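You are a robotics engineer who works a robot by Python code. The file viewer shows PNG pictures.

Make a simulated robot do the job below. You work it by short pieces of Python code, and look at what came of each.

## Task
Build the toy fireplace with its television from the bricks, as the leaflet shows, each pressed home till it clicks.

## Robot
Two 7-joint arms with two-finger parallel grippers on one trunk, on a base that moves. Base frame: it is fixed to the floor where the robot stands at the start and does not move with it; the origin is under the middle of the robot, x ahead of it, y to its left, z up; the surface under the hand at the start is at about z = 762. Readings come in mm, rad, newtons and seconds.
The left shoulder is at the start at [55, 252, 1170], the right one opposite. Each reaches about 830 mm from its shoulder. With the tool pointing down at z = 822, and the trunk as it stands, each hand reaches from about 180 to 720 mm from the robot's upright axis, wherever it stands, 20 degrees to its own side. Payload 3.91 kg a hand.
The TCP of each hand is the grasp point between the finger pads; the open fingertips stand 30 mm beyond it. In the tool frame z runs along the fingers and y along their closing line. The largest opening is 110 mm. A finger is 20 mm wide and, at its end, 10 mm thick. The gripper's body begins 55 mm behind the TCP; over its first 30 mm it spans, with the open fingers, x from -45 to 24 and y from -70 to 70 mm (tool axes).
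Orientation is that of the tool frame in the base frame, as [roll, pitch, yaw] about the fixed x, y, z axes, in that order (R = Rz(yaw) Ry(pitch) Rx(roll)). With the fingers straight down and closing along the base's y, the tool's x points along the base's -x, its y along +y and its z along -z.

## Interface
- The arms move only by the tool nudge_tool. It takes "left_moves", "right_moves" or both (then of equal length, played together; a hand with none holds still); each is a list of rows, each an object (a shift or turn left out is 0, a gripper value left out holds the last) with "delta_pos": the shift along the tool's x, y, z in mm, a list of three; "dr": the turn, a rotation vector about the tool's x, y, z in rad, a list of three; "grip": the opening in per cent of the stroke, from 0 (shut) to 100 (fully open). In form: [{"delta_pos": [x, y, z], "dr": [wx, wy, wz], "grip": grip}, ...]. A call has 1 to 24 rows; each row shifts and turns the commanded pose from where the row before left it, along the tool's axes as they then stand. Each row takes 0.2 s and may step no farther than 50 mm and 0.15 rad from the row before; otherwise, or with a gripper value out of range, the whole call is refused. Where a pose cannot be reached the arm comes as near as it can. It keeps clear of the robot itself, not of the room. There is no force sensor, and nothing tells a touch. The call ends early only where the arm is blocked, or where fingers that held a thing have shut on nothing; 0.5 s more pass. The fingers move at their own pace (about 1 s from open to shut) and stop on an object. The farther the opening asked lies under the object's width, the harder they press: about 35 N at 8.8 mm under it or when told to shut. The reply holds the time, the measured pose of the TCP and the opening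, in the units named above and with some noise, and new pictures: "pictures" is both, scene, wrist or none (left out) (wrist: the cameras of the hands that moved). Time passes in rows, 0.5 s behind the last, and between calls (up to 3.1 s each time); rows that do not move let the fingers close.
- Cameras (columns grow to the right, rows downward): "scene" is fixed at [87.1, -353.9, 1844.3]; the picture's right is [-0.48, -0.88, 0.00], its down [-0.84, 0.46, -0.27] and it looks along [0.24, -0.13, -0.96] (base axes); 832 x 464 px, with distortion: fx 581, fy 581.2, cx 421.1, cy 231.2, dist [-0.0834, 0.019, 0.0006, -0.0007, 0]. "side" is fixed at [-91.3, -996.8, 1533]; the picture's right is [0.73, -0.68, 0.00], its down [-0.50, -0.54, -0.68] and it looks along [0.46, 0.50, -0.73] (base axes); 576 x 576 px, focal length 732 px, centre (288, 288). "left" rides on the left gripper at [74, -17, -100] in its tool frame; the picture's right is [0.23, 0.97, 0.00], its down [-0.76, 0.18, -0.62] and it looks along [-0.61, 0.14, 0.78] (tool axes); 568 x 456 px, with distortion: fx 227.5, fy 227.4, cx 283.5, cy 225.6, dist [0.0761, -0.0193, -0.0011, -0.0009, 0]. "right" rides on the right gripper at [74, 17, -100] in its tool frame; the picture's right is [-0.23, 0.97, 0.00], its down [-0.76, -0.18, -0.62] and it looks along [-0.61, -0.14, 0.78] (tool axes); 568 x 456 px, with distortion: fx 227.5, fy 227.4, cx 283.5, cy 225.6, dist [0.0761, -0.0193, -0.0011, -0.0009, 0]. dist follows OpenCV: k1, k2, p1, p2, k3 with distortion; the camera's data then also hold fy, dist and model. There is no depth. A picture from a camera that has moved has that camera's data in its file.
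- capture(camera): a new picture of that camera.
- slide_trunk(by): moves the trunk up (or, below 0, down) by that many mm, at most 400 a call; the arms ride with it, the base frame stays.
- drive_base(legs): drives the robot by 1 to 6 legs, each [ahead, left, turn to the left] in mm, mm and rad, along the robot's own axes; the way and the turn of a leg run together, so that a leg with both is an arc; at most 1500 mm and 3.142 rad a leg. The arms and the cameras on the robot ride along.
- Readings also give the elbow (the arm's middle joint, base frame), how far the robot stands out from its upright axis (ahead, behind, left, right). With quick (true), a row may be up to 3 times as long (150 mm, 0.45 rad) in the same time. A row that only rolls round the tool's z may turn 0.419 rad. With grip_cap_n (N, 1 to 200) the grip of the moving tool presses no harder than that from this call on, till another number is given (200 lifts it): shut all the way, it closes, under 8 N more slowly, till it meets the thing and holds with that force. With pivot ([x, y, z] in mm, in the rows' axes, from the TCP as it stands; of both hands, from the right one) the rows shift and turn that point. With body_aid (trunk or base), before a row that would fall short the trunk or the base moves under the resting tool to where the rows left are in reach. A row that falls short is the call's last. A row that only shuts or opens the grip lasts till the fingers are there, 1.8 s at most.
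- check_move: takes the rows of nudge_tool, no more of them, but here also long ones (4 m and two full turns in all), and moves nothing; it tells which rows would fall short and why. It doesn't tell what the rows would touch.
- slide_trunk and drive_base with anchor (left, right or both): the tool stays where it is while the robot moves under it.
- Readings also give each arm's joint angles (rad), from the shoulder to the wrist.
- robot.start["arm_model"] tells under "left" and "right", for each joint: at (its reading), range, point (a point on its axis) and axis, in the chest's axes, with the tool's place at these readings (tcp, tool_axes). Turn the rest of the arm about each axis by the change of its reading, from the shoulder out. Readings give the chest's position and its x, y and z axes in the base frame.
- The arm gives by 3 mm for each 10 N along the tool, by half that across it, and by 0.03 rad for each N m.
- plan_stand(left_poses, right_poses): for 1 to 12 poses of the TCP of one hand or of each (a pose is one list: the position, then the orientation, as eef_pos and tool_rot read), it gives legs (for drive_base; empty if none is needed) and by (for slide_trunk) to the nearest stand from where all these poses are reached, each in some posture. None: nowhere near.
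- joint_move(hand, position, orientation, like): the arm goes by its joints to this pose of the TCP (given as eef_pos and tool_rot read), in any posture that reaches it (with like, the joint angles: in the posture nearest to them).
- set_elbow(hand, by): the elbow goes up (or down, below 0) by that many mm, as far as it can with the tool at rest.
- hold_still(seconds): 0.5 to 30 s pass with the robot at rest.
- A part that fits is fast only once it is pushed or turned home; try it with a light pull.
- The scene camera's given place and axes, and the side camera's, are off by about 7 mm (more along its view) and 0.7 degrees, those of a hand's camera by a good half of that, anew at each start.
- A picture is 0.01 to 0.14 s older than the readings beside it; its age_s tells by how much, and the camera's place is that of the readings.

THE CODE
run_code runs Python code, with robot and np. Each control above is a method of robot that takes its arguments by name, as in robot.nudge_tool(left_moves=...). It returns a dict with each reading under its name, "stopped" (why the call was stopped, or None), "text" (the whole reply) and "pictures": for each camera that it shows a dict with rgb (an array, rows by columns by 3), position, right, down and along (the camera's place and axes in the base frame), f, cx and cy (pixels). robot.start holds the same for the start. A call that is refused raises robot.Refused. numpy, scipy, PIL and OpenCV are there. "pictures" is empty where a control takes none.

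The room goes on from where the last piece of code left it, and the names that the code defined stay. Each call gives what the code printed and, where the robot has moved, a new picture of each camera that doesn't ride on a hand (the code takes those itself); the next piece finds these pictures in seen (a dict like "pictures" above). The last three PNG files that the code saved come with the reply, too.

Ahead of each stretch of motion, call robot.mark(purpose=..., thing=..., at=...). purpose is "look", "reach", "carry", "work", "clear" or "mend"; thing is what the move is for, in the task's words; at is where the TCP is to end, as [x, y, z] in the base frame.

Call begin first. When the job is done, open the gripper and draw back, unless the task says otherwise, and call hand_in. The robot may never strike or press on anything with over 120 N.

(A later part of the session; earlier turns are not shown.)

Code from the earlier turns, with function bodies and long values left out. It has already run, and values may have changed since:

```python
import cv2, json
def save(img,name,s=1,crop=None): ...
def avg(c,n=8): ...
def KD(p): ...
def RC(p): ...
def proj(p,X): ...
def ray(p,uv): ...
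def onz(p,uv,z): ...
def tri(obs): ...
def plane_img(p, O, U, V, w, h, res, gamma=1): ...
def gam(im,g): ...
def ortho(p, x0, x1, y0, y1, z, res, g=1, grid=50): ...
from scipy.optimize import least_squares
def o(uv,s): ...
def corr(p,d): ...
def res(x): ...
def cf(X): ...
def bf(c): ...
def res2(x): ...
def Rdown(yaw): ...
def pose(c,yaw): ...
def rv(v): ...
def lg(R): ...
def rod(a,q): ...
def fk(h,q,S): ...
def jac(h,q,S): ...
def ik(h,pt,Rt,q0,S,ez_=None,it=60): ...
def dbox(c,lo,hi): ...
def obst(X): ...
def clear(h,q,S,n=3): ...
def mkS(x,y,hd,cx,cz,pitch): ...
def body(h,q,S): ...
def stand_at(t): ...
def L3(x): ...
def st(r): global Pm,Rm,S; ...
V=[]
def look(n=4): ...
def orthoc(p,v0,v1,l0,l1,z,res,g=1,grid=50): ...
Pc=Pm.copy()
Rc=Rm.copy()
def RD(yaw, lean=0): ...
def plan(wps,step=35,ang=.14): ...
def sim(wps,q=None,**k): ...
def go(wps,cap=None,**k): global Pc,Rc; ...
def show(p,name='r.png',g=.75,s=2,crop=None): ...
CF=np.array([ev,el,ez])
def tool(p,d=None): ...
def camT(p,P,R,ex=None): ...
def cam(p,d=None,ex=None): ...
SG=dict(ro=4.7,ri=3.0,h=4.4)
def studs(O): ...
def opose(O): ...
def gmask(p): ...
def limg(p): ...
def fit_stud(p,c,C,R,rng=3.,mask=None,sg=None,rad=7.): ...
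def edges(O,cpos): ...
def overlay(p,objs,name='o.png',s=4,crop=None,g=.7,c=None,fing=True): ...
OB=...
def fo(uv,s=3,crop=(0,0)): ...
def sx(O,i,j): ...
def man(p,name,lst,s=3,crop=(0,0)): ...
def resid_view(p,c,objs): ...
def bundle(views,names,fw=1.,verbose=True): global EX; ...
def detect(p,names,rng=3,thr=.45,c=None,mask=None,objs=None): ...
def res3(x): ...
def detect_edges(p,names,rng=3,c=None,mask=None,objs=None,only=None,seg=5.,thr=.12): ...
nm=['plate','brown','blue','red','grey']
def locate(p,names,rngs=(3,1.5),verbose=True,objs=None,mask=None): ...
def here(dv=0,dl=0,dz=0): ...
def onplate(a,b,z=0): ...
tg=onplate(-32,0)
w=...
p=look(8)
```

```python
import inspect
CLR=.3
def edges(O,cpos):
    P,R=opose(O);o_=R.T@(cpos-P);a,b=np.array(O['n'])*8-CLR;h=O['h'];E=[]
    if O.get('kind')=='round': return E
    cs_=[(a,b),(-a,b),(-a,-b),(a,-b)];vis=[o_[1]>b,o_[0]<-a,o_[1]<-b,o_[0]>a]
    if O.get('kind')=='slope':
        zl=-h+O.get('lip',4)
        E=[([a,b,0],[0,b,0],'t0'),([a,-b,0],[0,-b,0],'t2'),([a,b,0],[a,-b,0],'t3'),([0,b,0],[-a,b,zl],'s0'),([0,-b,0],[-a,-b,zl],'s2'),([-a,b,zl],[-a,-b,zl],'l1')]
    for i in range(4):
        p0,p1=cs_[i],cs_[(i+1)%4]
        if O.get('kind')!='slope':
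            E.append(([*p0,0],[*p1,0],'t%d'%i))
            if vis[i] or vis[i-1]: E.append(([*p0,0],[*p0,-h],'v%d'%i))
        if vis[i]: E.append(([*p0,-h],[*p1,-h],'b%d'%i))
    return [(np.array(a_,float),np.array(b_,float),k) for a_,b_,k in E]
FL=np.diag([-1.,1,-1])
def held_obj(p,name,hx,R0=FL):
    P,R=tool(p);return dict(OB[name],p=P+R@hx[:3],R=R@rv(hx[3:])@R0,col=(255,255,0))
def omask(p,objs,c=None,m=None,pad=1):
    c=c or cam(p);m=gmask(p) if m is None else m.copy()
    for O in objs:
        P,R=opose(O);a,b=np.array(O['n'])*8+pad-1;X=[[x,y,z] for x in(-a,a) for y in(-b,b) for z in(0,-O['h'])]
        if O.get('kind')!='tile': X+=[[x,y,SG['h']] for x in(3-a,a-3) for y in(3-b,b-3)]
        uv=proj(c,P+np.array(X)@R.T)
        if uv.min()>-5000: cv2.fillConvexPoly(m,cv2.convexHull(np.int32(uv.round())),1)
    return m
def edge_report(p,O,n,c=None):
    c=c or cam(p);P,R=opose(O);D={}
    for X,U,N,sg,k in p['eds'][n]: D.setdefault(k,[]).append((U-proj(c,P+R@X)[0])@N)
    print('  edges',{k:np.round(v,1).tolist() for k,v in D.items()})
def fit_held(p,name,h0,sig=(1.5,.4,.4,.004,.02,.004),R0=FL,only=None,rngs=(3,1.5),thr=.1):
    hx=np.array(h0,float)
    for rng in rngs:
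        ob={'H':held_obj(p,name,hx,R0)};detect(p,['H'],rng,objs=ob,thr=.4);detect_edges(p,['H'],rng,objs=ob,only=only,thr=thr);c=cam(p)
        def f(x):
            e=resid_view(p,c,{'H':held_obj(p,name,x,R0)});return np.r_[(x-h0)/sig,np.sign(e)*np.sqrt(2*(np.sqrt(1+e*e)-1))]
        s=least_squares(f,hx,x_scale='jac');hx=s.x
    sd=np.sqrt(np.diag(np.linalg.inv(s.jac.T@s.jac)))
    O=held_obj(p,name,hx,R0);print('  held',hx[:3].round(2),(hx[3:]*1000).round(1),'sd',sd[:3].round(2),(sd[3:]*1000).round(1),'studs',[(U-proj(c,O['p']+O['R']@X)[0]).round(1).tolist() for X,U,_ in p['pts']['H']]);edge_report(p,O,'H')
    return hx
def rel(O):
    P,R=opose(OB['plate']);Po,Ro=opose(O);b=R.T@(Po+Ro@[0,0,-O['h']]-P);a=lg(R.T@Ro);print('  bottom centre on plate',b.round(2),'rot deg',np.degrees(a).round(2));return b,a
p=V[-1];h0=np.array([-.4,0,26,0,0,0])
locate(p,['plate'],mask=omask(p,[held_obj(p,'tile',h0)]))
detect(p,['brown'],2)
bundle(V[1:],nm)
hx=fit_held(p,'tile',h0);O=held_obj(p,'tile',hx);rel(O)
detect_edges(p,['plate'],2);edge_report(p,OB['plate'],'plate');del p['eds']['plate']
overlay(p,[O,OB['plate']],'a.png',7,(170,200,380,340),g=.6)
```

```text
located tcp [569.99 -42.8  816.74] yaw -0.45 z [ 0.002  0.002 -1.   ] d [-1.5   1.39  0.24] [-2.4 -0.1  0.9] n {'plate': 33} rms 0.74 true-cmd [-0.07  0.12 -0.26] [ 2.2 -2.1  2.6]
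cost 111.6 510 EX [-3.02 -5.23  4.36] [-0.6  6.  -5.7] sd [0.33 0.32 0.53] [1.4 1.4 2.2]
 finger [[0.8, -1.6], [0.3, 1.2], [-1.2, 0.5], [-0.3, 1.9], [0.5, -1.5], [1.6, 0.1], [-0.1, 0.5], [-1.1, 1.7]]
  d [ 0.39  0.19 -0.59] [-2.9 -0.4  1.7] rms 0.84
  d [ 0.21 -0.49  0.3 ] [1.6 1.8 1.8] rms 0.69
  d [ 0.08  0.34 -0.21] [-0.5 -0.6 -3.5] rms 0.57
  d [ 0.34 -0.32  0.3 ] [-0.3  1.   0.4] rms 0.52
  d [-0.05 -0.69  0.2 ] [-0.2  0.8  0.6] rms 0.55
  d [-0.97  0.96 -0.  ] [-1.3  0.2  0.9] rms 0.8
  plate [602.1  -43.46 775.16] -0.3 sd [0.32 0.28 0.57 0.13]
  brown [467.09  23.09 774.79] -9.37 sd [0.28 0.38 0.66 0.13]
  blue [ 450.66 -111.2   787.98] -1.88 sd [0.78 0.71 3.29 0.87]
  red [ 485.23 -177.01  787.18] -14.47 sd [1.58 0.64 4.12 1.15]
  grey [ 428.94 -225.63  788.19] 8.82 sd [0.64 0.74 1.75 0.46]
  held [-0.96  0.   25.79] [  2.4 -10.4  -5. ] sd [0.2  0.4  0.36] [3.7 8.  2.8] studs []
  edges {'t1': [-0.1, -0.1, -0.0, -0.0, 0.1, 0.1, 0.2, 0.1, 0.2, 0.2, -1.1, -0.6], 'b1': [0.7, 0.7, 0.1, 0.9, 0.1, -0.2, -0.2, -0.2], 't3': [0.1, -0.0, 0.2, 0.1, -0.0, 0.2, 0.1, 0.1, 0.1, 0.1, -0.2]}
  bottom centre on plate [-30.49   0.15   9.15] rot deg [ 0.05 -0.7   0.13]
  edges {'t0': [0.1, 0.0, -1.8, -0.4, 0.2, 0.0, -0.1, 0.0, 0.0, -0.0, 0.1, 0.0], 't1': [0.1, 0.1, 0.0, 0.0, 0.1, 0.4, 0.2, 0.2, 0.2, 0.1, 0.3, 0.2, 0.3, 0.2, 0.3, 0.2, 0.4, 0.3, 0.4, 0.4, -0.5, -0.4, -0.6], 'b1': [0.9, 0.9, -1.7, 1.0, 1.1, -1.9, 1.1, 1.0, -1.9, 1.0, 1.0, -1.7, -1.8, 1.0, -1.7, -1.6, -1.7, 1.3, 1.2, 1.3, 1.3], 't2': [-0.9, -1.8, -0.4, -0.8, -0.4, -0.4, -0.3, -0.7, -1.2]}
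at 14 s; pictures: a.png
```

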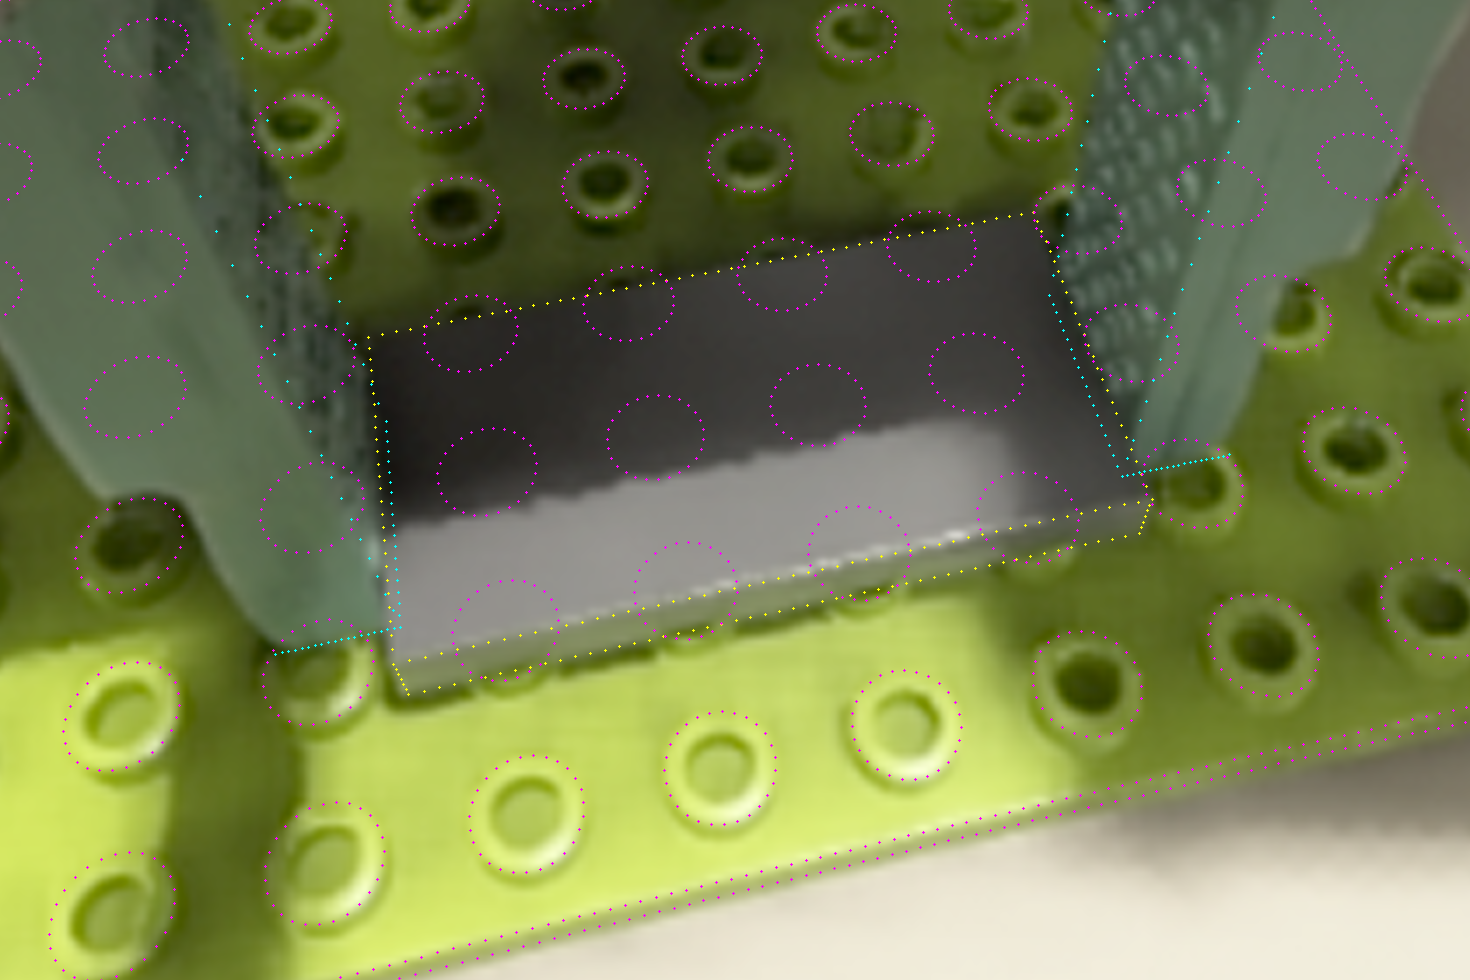

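```python
OB['plate']['h']=6.4
def check(name,refs=('plate',),n=5,ov=True,others=(),crop=(170,200,380,340),g=.6,R0=FL,refit=False,**k):
    global hx
    p=look(n);m=omask(p,[held_obj(p,name,hx,R0)]+[OB[x] for x in others]);locate(p,list(refs),mask=m)
    if refit: hx=fit_held(p,name,hx,R0=R0,**k)
    O=held_obj(p,name,hx,R0);b,a=rel(O)
    if ov: overlay(p,[O]+[OB[x] for x in refs],'a.png',int(1500/(crop[2]-crop[0])),crop,g=g,fing=False)
    return b,a
r=go([(here(-1.45,-.15,-4.3),RD(-.7),None,2.5)]);b,a=check('tile')
```

```text
t 14.3 stop None tcp [568.9 -43.7 811.9] yaw -0.4 z [ 0.002  0.005 -1.   ] w 63.0 elbow [ 452. -329.  963.] q [ 0.72  0.86 -0.44  1.92  0.92 -1.76  1.27] fk- [0.9 1.2 0.3] chest [40.7, -32.1, 1177.9] [(29, 'leaf', 'fore'), (109, 'lwall', 'grip')]
   meas-cmd [ 0.3 -0.6 -0.8] [ 4.6 -2.   5.4]
  located tcp [569.12 -42.98 812.27] yaw -0.40 z [ 0.004  0.004 -1.   ] d [0.22 0.7  0.37] [-0.8 -1.4 -0.2] n {'plate': 31} rms 0.52 true-cmd [ 0.52  0.1  -0.43] [ 3.8 -3.5  5.2]
  bottom centre on plate [-31.84   0.42   4.92] rot deg [ 0.08 -0.8   0.19]
at 14 s; pictures: scene, side, a.png
```

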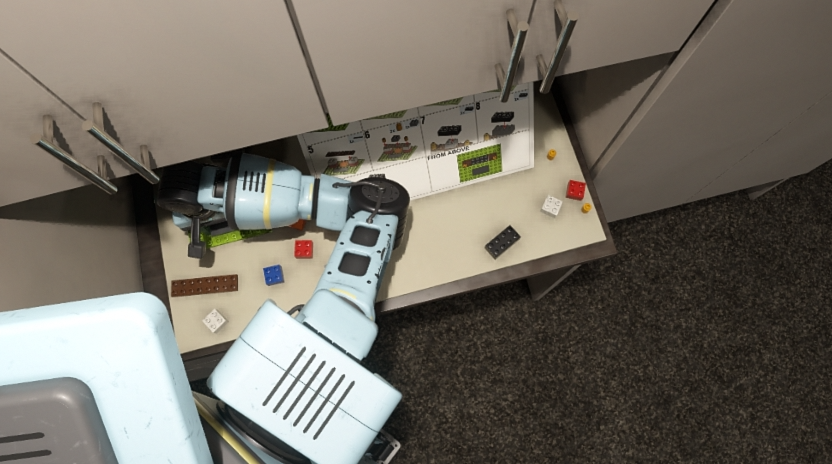

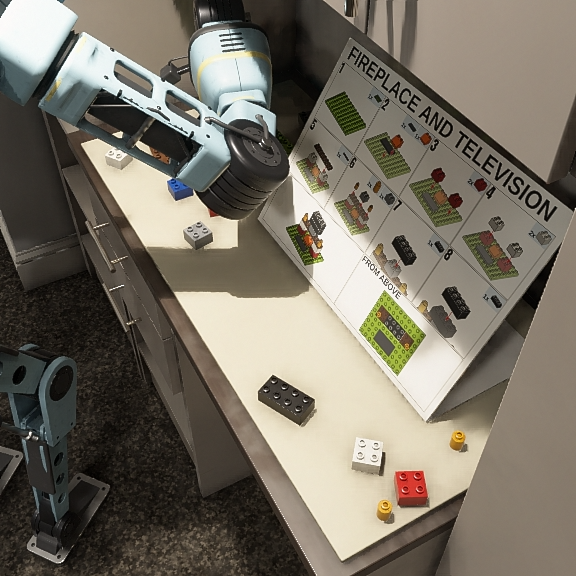

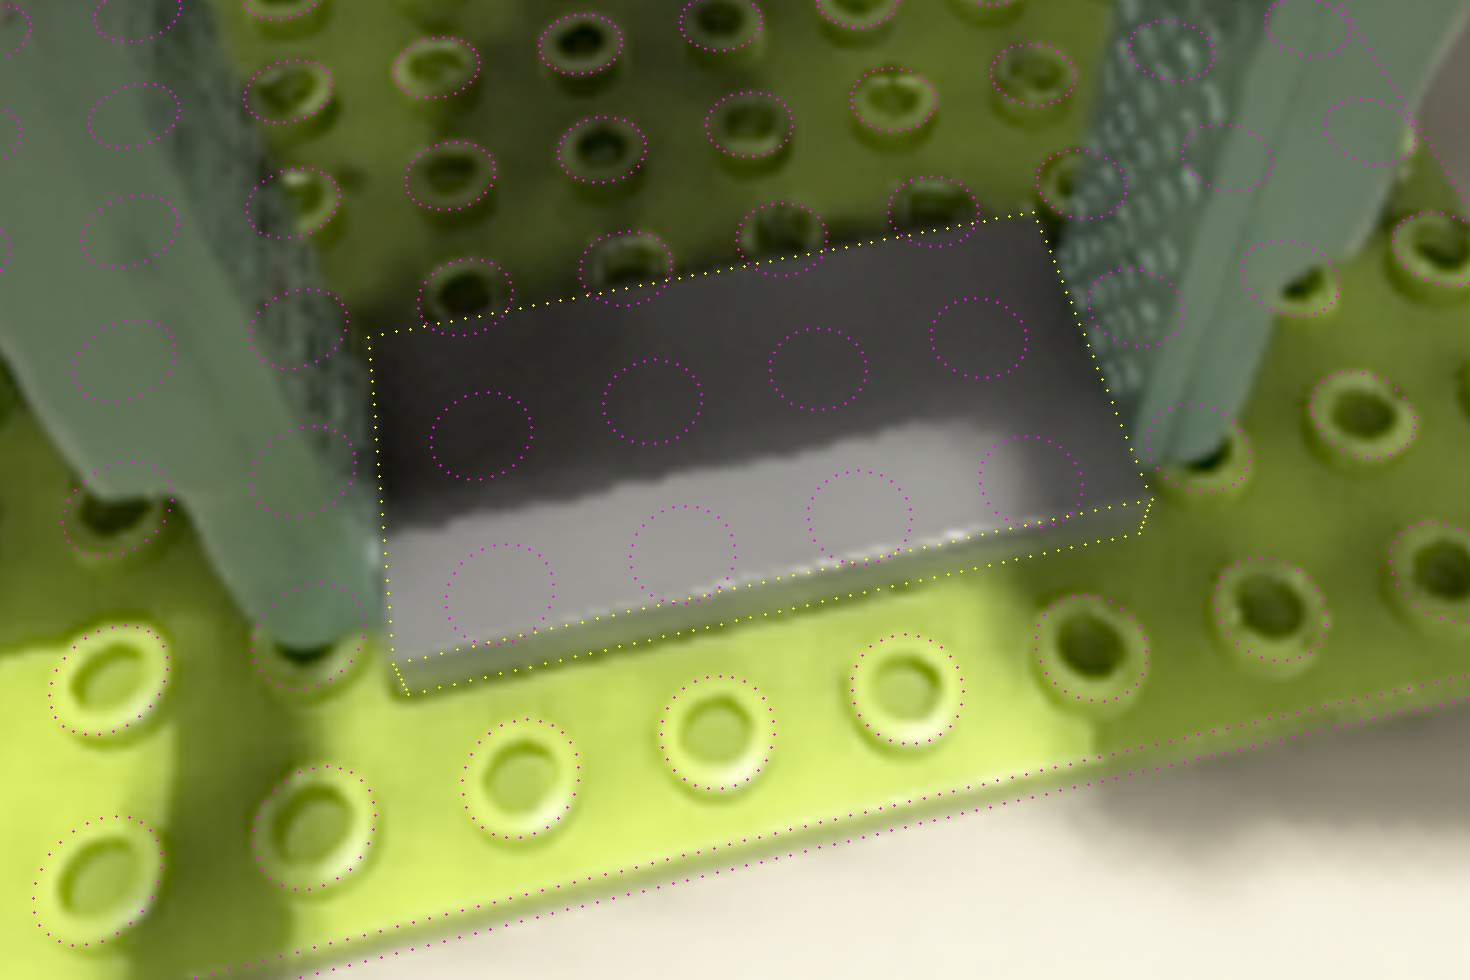

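```python
r=go([(here(-.15,-.35,-.7),RD(-.8)),(here(-.15,-.35,-4.7),None,None,2)]);b,a=check('tile',refit=True)
```

```text
t 15.1 stop None tcp [570.  -43.9 811.8] yaw -0.6 z [ 0.001  0.003 -1.   ] w 63.0 elbow [ 456. -326.  962.] q [ 0.72  0.86 -0.44  1.92  0.92 -1.76  1.27] fk- [-0.3  1.2 -1.4] chest [40.3, -32.6, 1177.2] [(28, 'leaf', 'fore'), (109, 'lwall', 'grip')]
   meas-cmd [ 1.5 -0.5  3.8] [ 2.6 -1.   3.2]
  located tcp [568.85 -42.82 811.48] yaw -0.50 z [ 0.004  0.001 -1.   ] d [-1.14  1.11 -0.32] [-1.6 -2.4  2.1] n {'plate': 30} rms 0.73 true-cmd [0.39 0.61 3.48] [ 1.  -3.5  5.3]
  held [-0.62  0.   25.31] [  3.8 -10.2  -8.4] sd [0.2  0.4  0.36] [3.7 8.2 2.8] studs []
  edges {'t1': [-0.5, -0.5, -0.4, -0.4, -0.2, -0.2, 0.0, -0.1, 0.1, 0.0, 0.3, -0.8], 'b1': [1.0, 0.9, 0.9, 1.0, 1.1, 1.2, 1.1, 1.3, 1.4, -0.7, -0.3, -0.3], 't3': [1.4, 0.0, 0.0, -0.1, 0.0, 0.1, 0.0, 0.3, 0.0, 0.2, 0.8, -0.2]}
  bottom centre on plate [-32.46   0.48   4.62] rot deg [-0.16 -0.78  0.28]
at 15 s; pictures: scene, side, a.png
```

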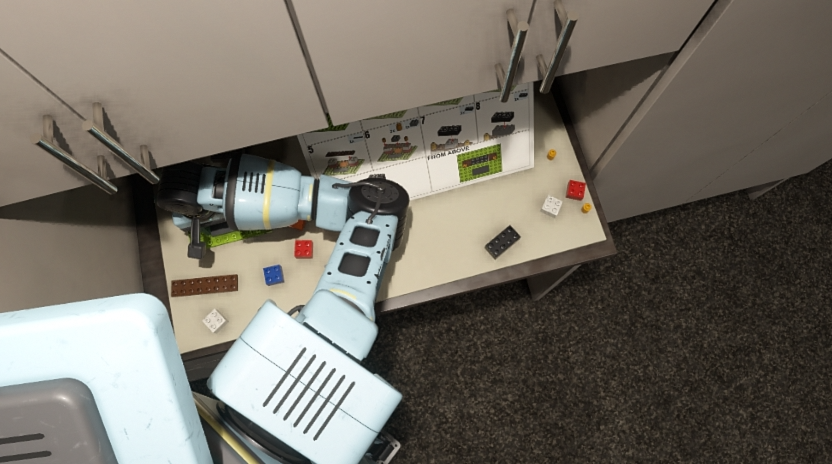

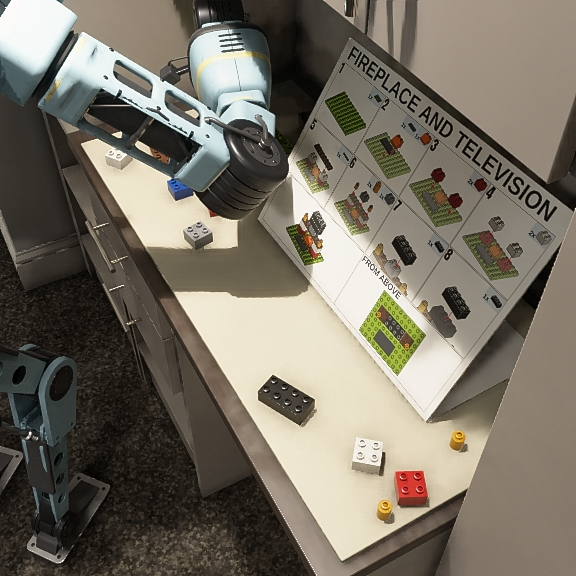

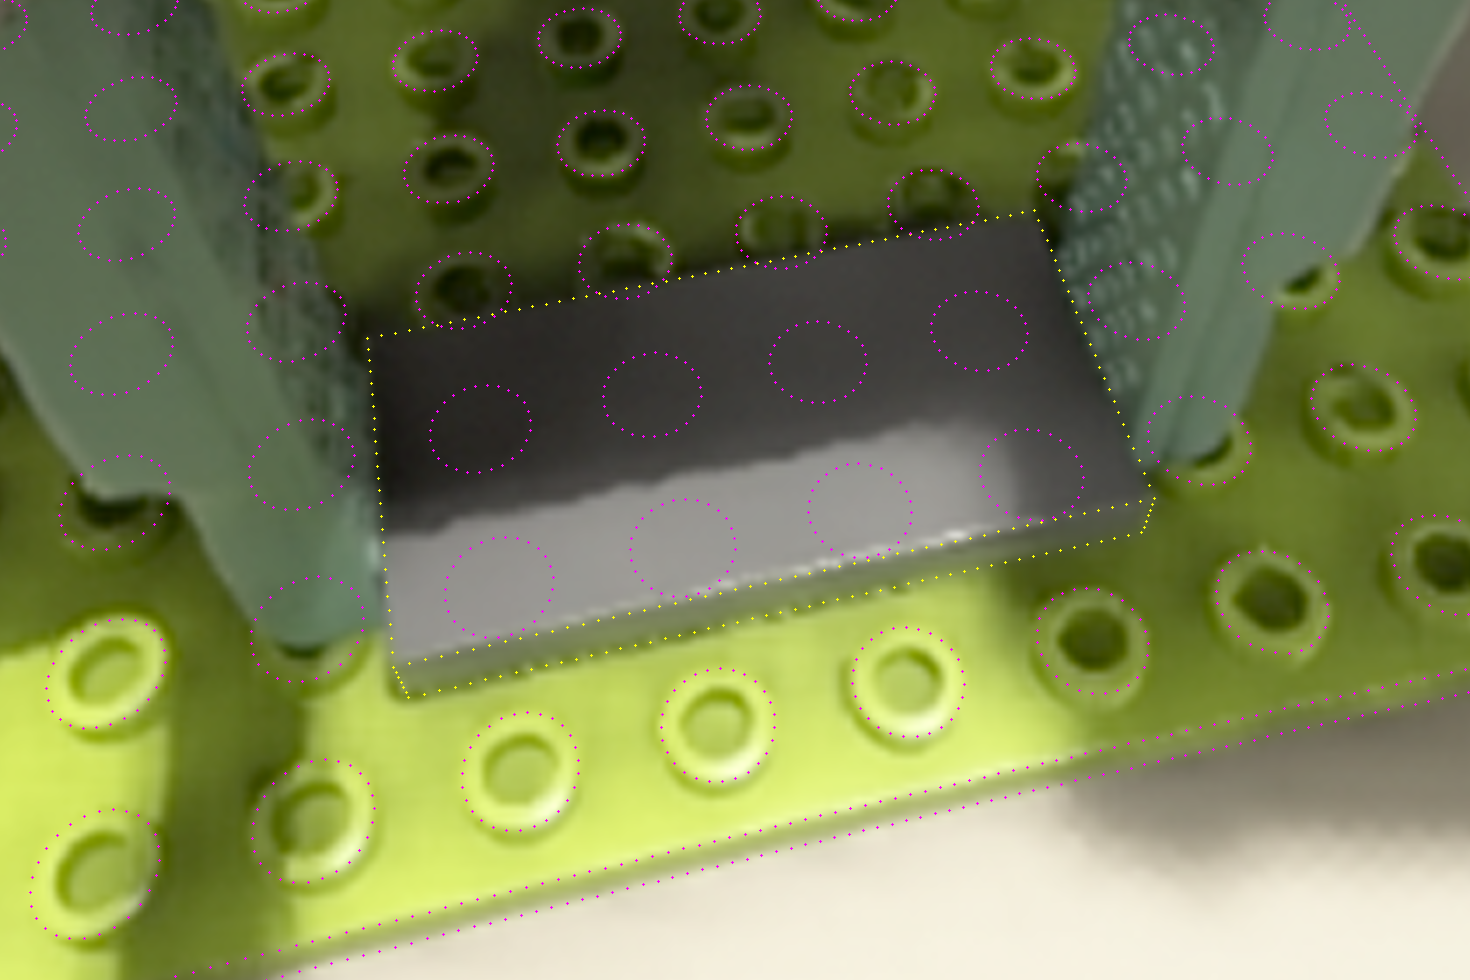

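```python
robot.mark(purpose='work',thing='dark grey tile',at=L3(bf([tg[0],tg[1],808])))
r=go([(here(0,-.2,-4.5),None,0,1.5)],cap=200);b,a=check('tile',refit=True,sig=(.4,.4,2,.02,.02,.004))
```

```text
t 16.0 stop None tcp [569.9 -44.1 811.8] yaw -0.6 z [ 0.008 -0.002 -1.   ] w 62.5 elbow [ 456. -326.  962.] q [ 0.72  0.86 -0.44  1.92  0.91 -1.76  1.27] fk- [-0.8  1.2 -0.2] chest [39.7, -32.7, 1178.4] [(30, 'leaf', 'fore'), (109, 'lwall', 'grip')]
   meas-cmd [ 1.5 -0.4  8.3] [-1.7 -8.   3.2]
  located tcp [568.68 -42.84 811.51] yaw -0.56 z [ 0.008 -0.001 -1.   ] d [-1.23  1.21 -0.29] [ 1.1 -0.3  1. ] n {'plate': 30} rms 0.64 true-cmd [0.22 0.79 8.01] [-0.6 -8.3  4.1]
  held [ 0.08 -0.   23.99] [ 2.3  3.4 -9.4] sd [0.3  0.4  0.56] [8.8 9.7 3.7] studs []
  edges {'t1': [-0.6, -0.5, -0.4, -0.3, -0.2, -0.2, -0.0, -0.0, 0.0, 0.0, 0.3, -0.7], 'b1': [0.7, 0.7, 0.7, 0.9, 0.9, 0.9, 0.9, 1.0, 1.2, -0.6, -0.3], 't3': [0.3, -0.1, 0.0, -0.2, -0.0, -0.0, -0.0, 0.4, 0.0, 0.2, 0.8]}
  bottom centre on plate [-33.27   0.41   5.97] rot deg [-0.16 -0.28  0.27]
at 16 s; pictures: scene, side, a.png
```

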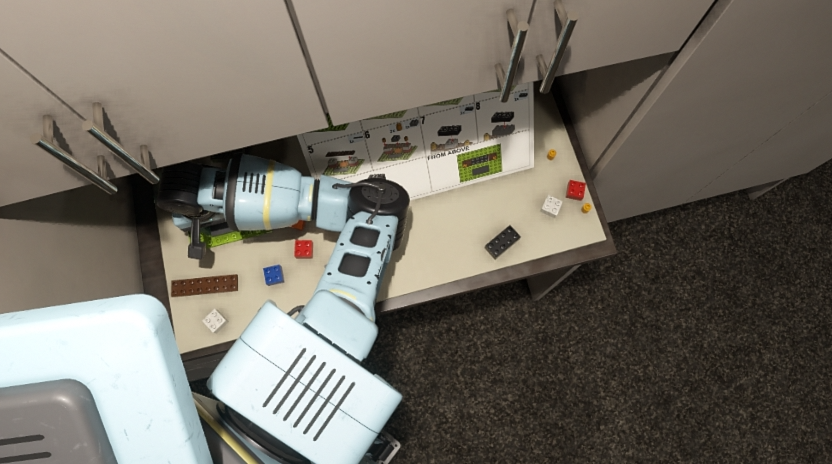

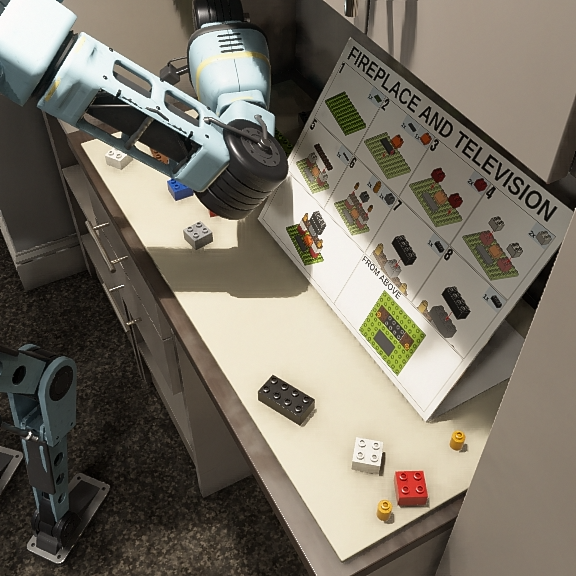

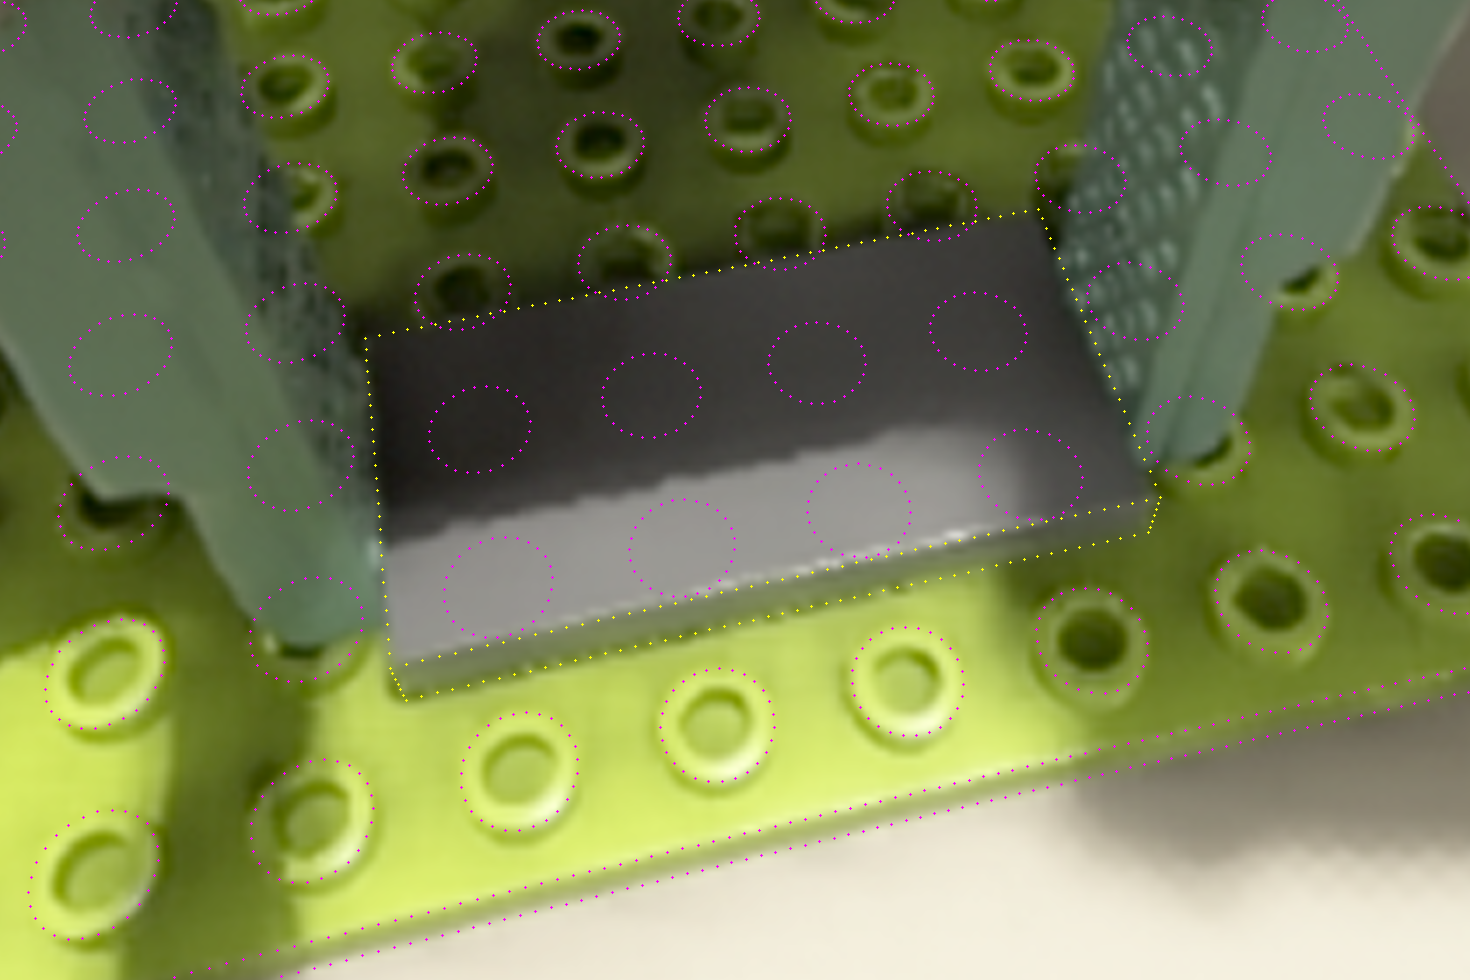

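```python
hx=np.array([-1.2,0,26.3,0,-.005,-.005])
r=go([(here(0,-.3,-5.5),None,0,2)]);b,a=check('tile')
```

```text
t 16.8 stop None tcp [569.9 -44.1 811.8] yaw -0.6 z [ 0.008 -0.002 -1.   ] w 62.5 elbow [ 454. -326.  958.] q [ 0.72  0.86 -0.44  1.92  0.91 -1.75  1.27] fk- [ 0.   0.6 -0.9] chest [38.4, -32.8, 1177.6] [(29, 'leaf', 'fore'), (110, 'lwall', 'grip')]
   meas-cmd [ 1.5 -0.1 13.8] [-1.7 -8.   3.2]
  located tcp [568.66 -42.81 811.49] yaw -0.57 z [ 0.009 -0.001 -1.   ] d [-1.25  1.24 -0.31] [ 0.6 -0.9  0.8] n {'plate': 31} rms 0.66 true-cmd [ 0.21  1.12 13.49] [-1.1 -8.9  4. ]
  bottom centre on plate [-31.92   0.44   3.65] rot deg [-0.06 -0.8   0.02]
at 17 s; pictures: scene, side, a.png
```

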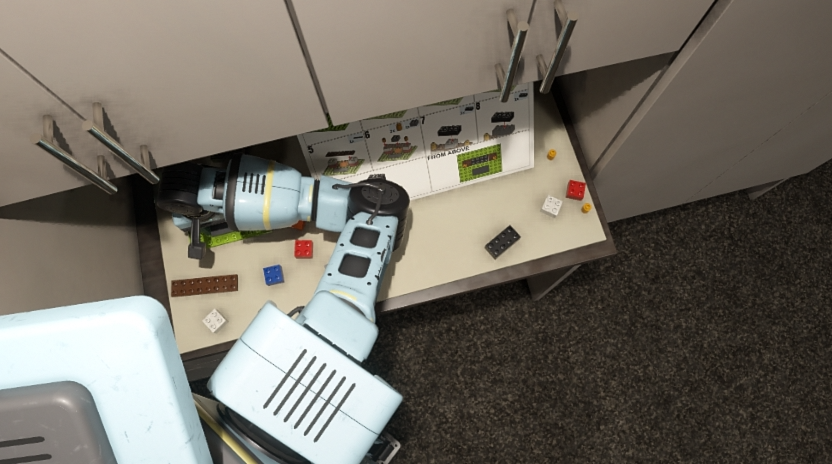

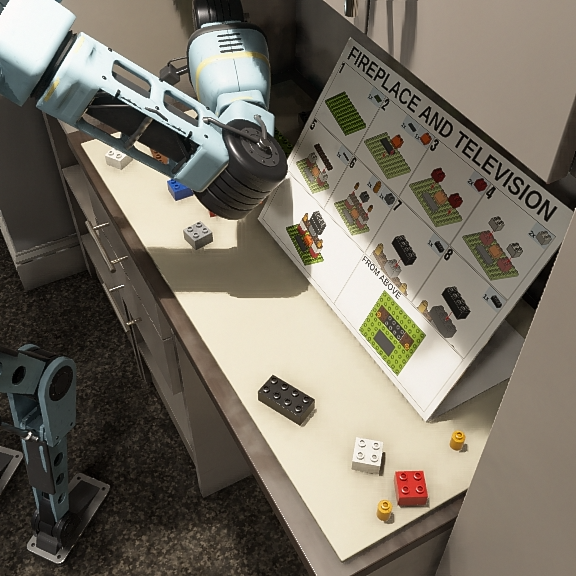

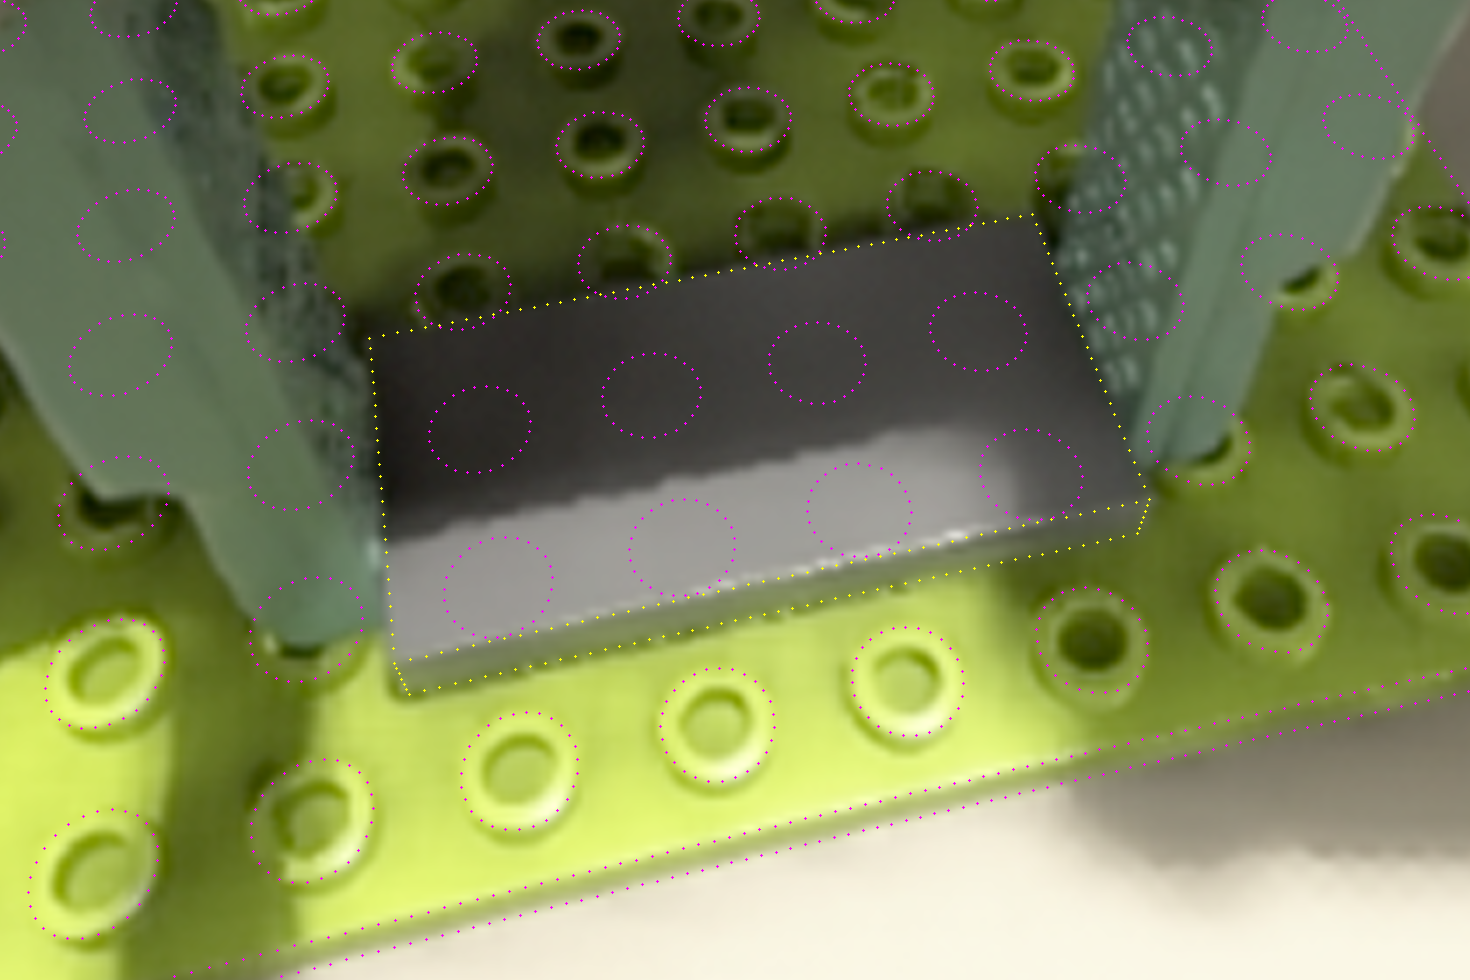

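```python
robot.mark(purpose='clear',thing='dark grey tile',at=L3(bf([tg[0],tg[1],825])))
h_=here(0,.55,13.4)
r=go([(h_,None,None,5),(h_,None,72)]);b,a=check('tile')
print(hx);h2=fit_held(V[-1],'tile',hx,sig=(1,1,2,.02,.02,.02));rel(held_obj(V[-1],'tile',h2))
show(V[-1],'b.png',.6,7,(170,200,380,340))
```

```text
t 17.9 stop None tcp [570.3 -44.2 811.7] yaw -0.6 z [ 0.001 -0.001 -1.   ] w 71.8 elbow [ 454. -326.  965.] q [ 0.72  0.86 -0.44  1.92  0.92 -1.76  1.27] fk- [-0.9 -0.8  0.2] chest [40.3, -33.1, 1178.0] [(29, 'leaf', 'fore'), (111, 'lwall', 'grip')]
   meas-cmd [ 1.8 -0.8  0.3] [-0.6 -1.   3.2]
  located tcp [570.25 -44.18 811.7 ] yaw -0.62 z [ 0.001 -0.001 -1.   ] d [0. 0. 0.] [0. 0. 0.] n {'plate': 0} rms 0.00 true-cmd [ 1.8 -0.8  0.3] [-0.6 -1.   3.2]
  bottom centre on plate [-30.58  -0.91   3.85] rot deg [-0.04 -0.34 -0.03]
[-1.2    0.    26.3    0.    -0.005 -0.005]
  held [-0.69 -0.07 26.5 ] [-18.8  -5.3 -19.4] sd [0.37 0.25 0.7 ] [14.4 10.9  7.7] studs []
  edges {'t0': [0.6, -0.5], 't1': [-0.2, -0.3, -0.2, -0.1, -0.0, -0.1, 0.0, -0.0, 0.2, -0.0, 0.2, 0.4], 'b1': [0.8, 1.3, -0.4, 0.5, 0.9, -0.2, 1.0, -0.2, -0.4, -0.3, -0.2, -0.2], 't3': [-0.2, -0.2, -0.1, 0.0, -0.1, 0.1, 0.0, 0.0, 0.3, -0.3, 0.2]}
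  bottom centre on plate [-31.09  -0.85   3.65] rot deg [ 1.04 -0.37  0.8 ]
at 18 s; pictures: scene, side, a.png, b.png
```

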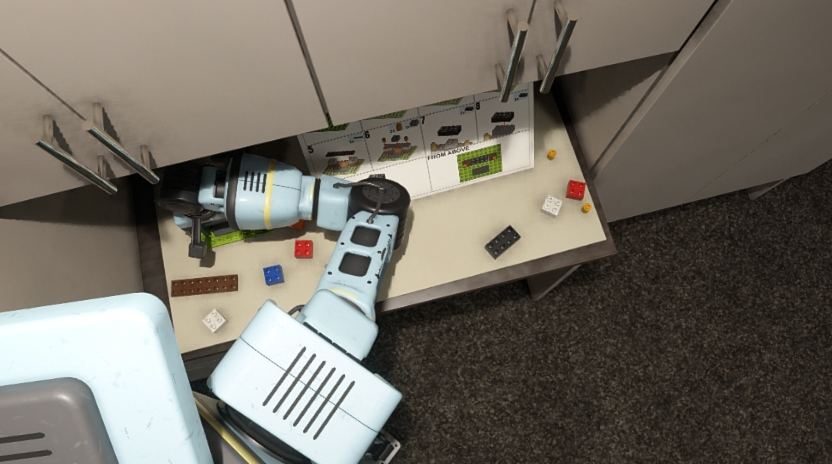

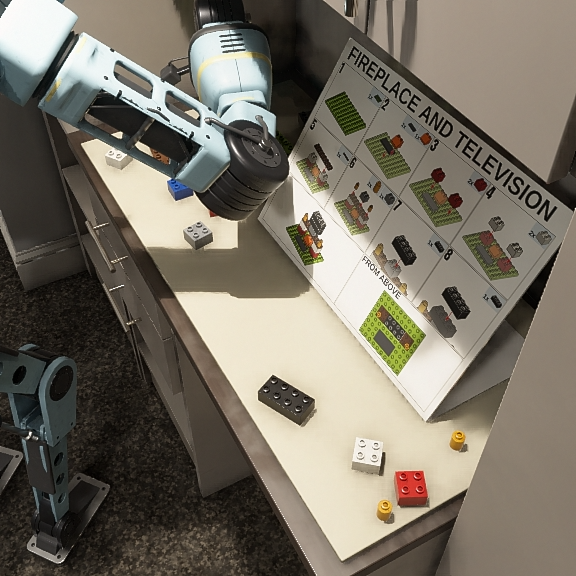

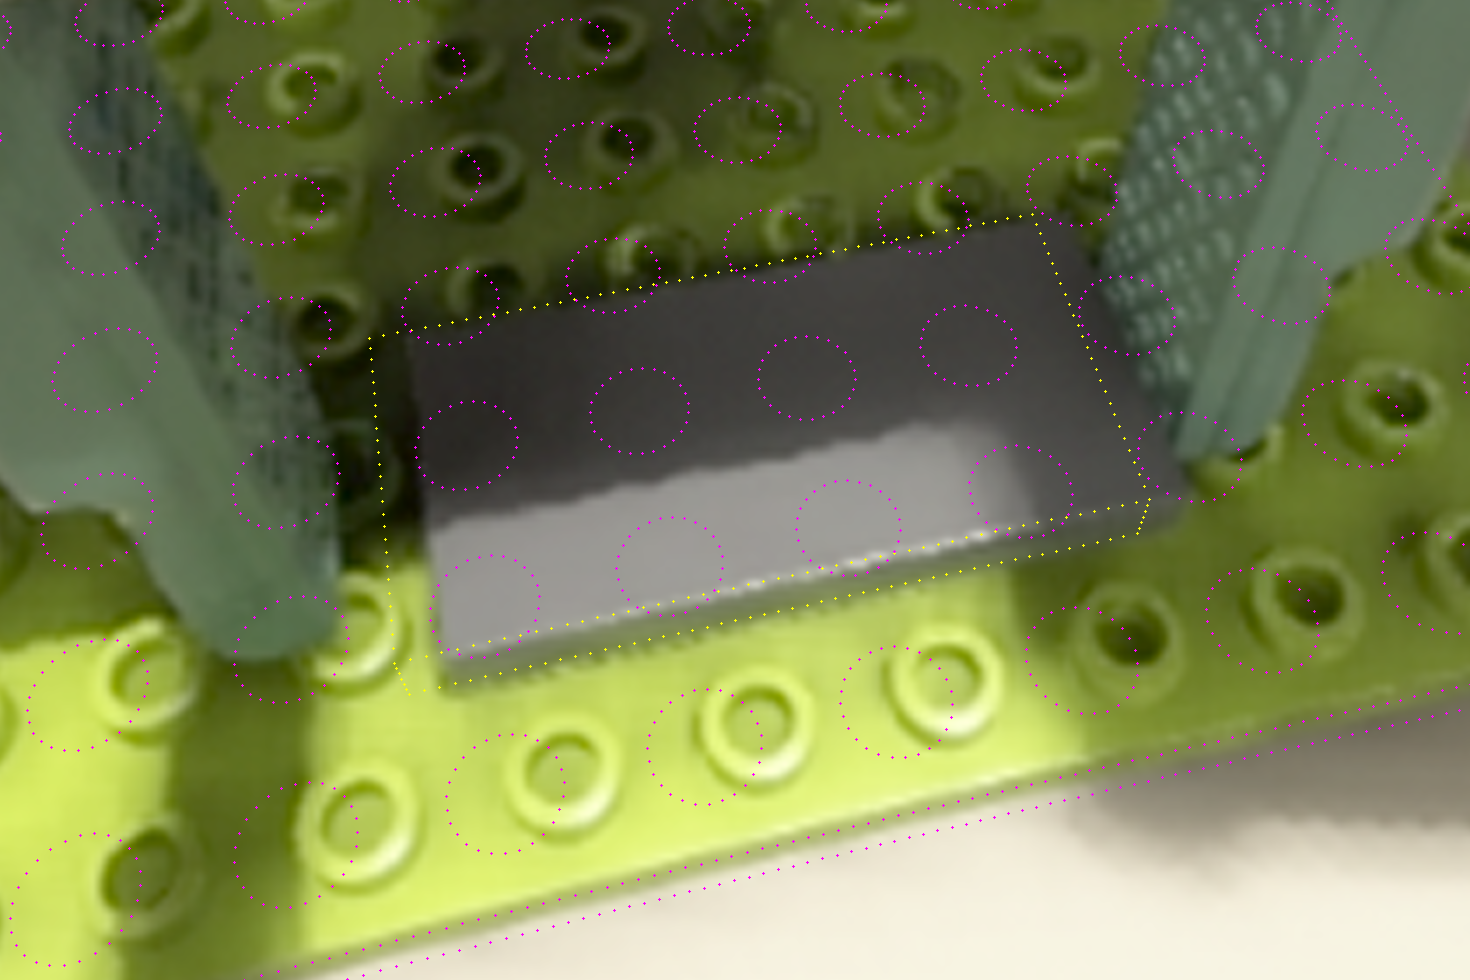

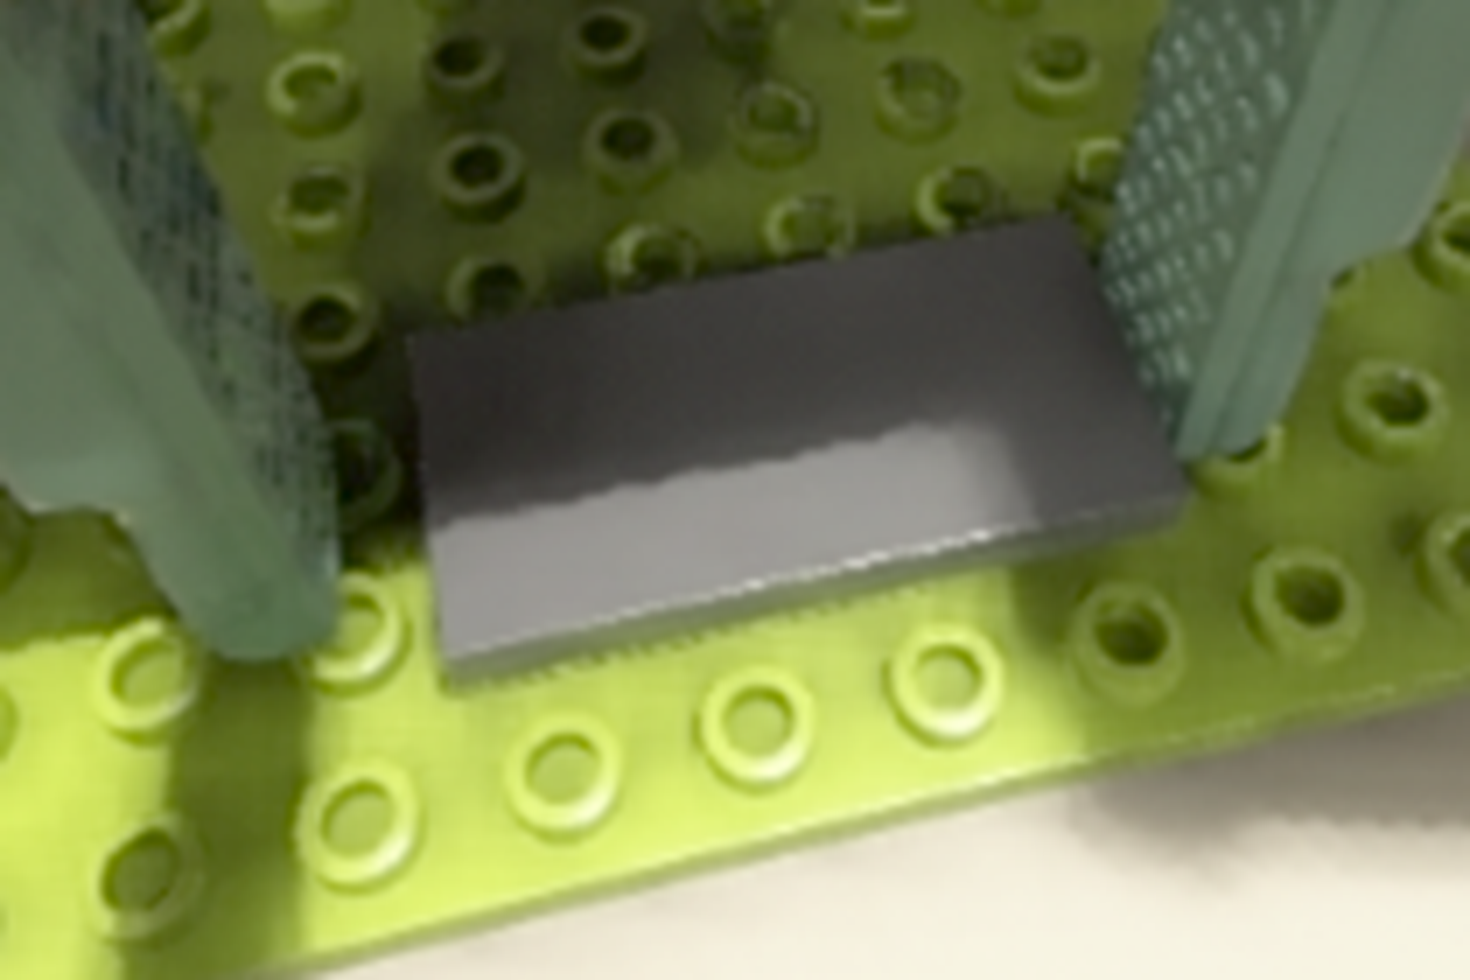

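```python
BUILT={}
def setb():
    for n,(a,b,z) in BUILT.items(): OB[n]['p']=onplate(a,b,z);OB[n]['yaw']=OB['plate']['yaw'];OB[n].pop('R',None)
def rebase(p):
    # attribute the v,l,yaw discrepancy of this view to the plate having moved
    P,R=tool(p);Pe=.5*(cf(p['P'])+cf(Pc)+[.2,0,0]);Re=CF@p['R'];dy=lg(Re@R.T)[2];Rz=rv([0,0,dy]);sh=Pe-P;sh[2]=0
    OB['plate']['p']=P+Rz@(OB['plate']['p']-P)+sh;OB['plate']['yaw']+=np.degrees(dy);setb()
    p['d']=np.r_[P+sh-cf(p['P']),lg(Rz@R@(CF@p['R']).T)];print('  plate',OB['plate']['p'].round(2),round(OB['plate']['yaw'],2))
# stud height from the earlier close views
for pv in (V[3],V[6],V[7]):
    c=cam(pv);P,R=opose(OB['plate']);out=[]
    for v_ in (3.2,3.6,4,4.4,4.8):
        f=[fit_stud(pv,c,P+R@X,R,1,None,dict(SG,h=v_)) for X,_,_ in pv['pts']['plate']];out.append(np.mean([a[1] for a in f if a]).round(4))
    print(out)
p=V[-1];OB['plate']['p']=OB['plate']['p']+[0,-4.3,0];p['d']=V[-2]['d'].copy()
locate(p,['plate'],rngs=(5,2,1.5),mask=omask(p,[held_obj(p,'tile',hx+[0,-4.3,0,0,0,0])]));rebase(p)
h2=fit_held(p,'tile',hx+[0,-4.3,0,0,0,0],sig=(1,1,1,.005,.005,.02),only=['t']);O=held_obj(p,'tile',h2);rel(O)
overlay(p,[O,OB['plate']],'a.png',7,(170,200,380,340),g=.6)
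```

```text
[np.float64(0.8398), np.float64(0.8519), np.float64(0.8567), np.float64(0.8538), np.float64(0.8454)]
[np.float64(0.7186), np.float64(0.7246), np.float64(0.7237), np.float64(0.721), np.float64(0.7149)]
[np.float64(0.7391), np.float64(0.7444), np.float64(0.7451), np.float64(0.7414), np.float64(0.7319)]
  located tcp [569.45 -43.92 811.51] yaw -0.92 z [ 0.  0. -1.] d [-0.8   0.26 -0.19] [ 0.9  0.6 -5.3] n {'plate': 31} rms 0.63 true-cmd [ 1.   -0.54  0.11] [ 0.3 -0.4 -2.1]
  plate [602.12 -47.45 775.16] 0.0
  held [-0.66 -3.41 26.32] [ 0.8 -5.2 -8.4] sd [0.28 0.14 0.5 ] [4.8 4.7 4.4] studs []
  edges {'t0': [0.1, -0.3, 0.0, -0.2, 0.9], 't1': [-0.0, -0.0, -0.0, -0.0, -0.0, 0.1, 0.1, 0.1, -0.0, 0.1, 0.3, -1.0], 't3': [1.2, -0.3, 1.4, -0.2, -0.1, -0.2, -0.1, 0.0, -0.1, 0.1, 0.2, -0.2]}
  bottom centre on plate [-32.     0.26   3.64] rot deg [-0.03 -0.32 -0.14]
at 18 s; pictures: a.png
```

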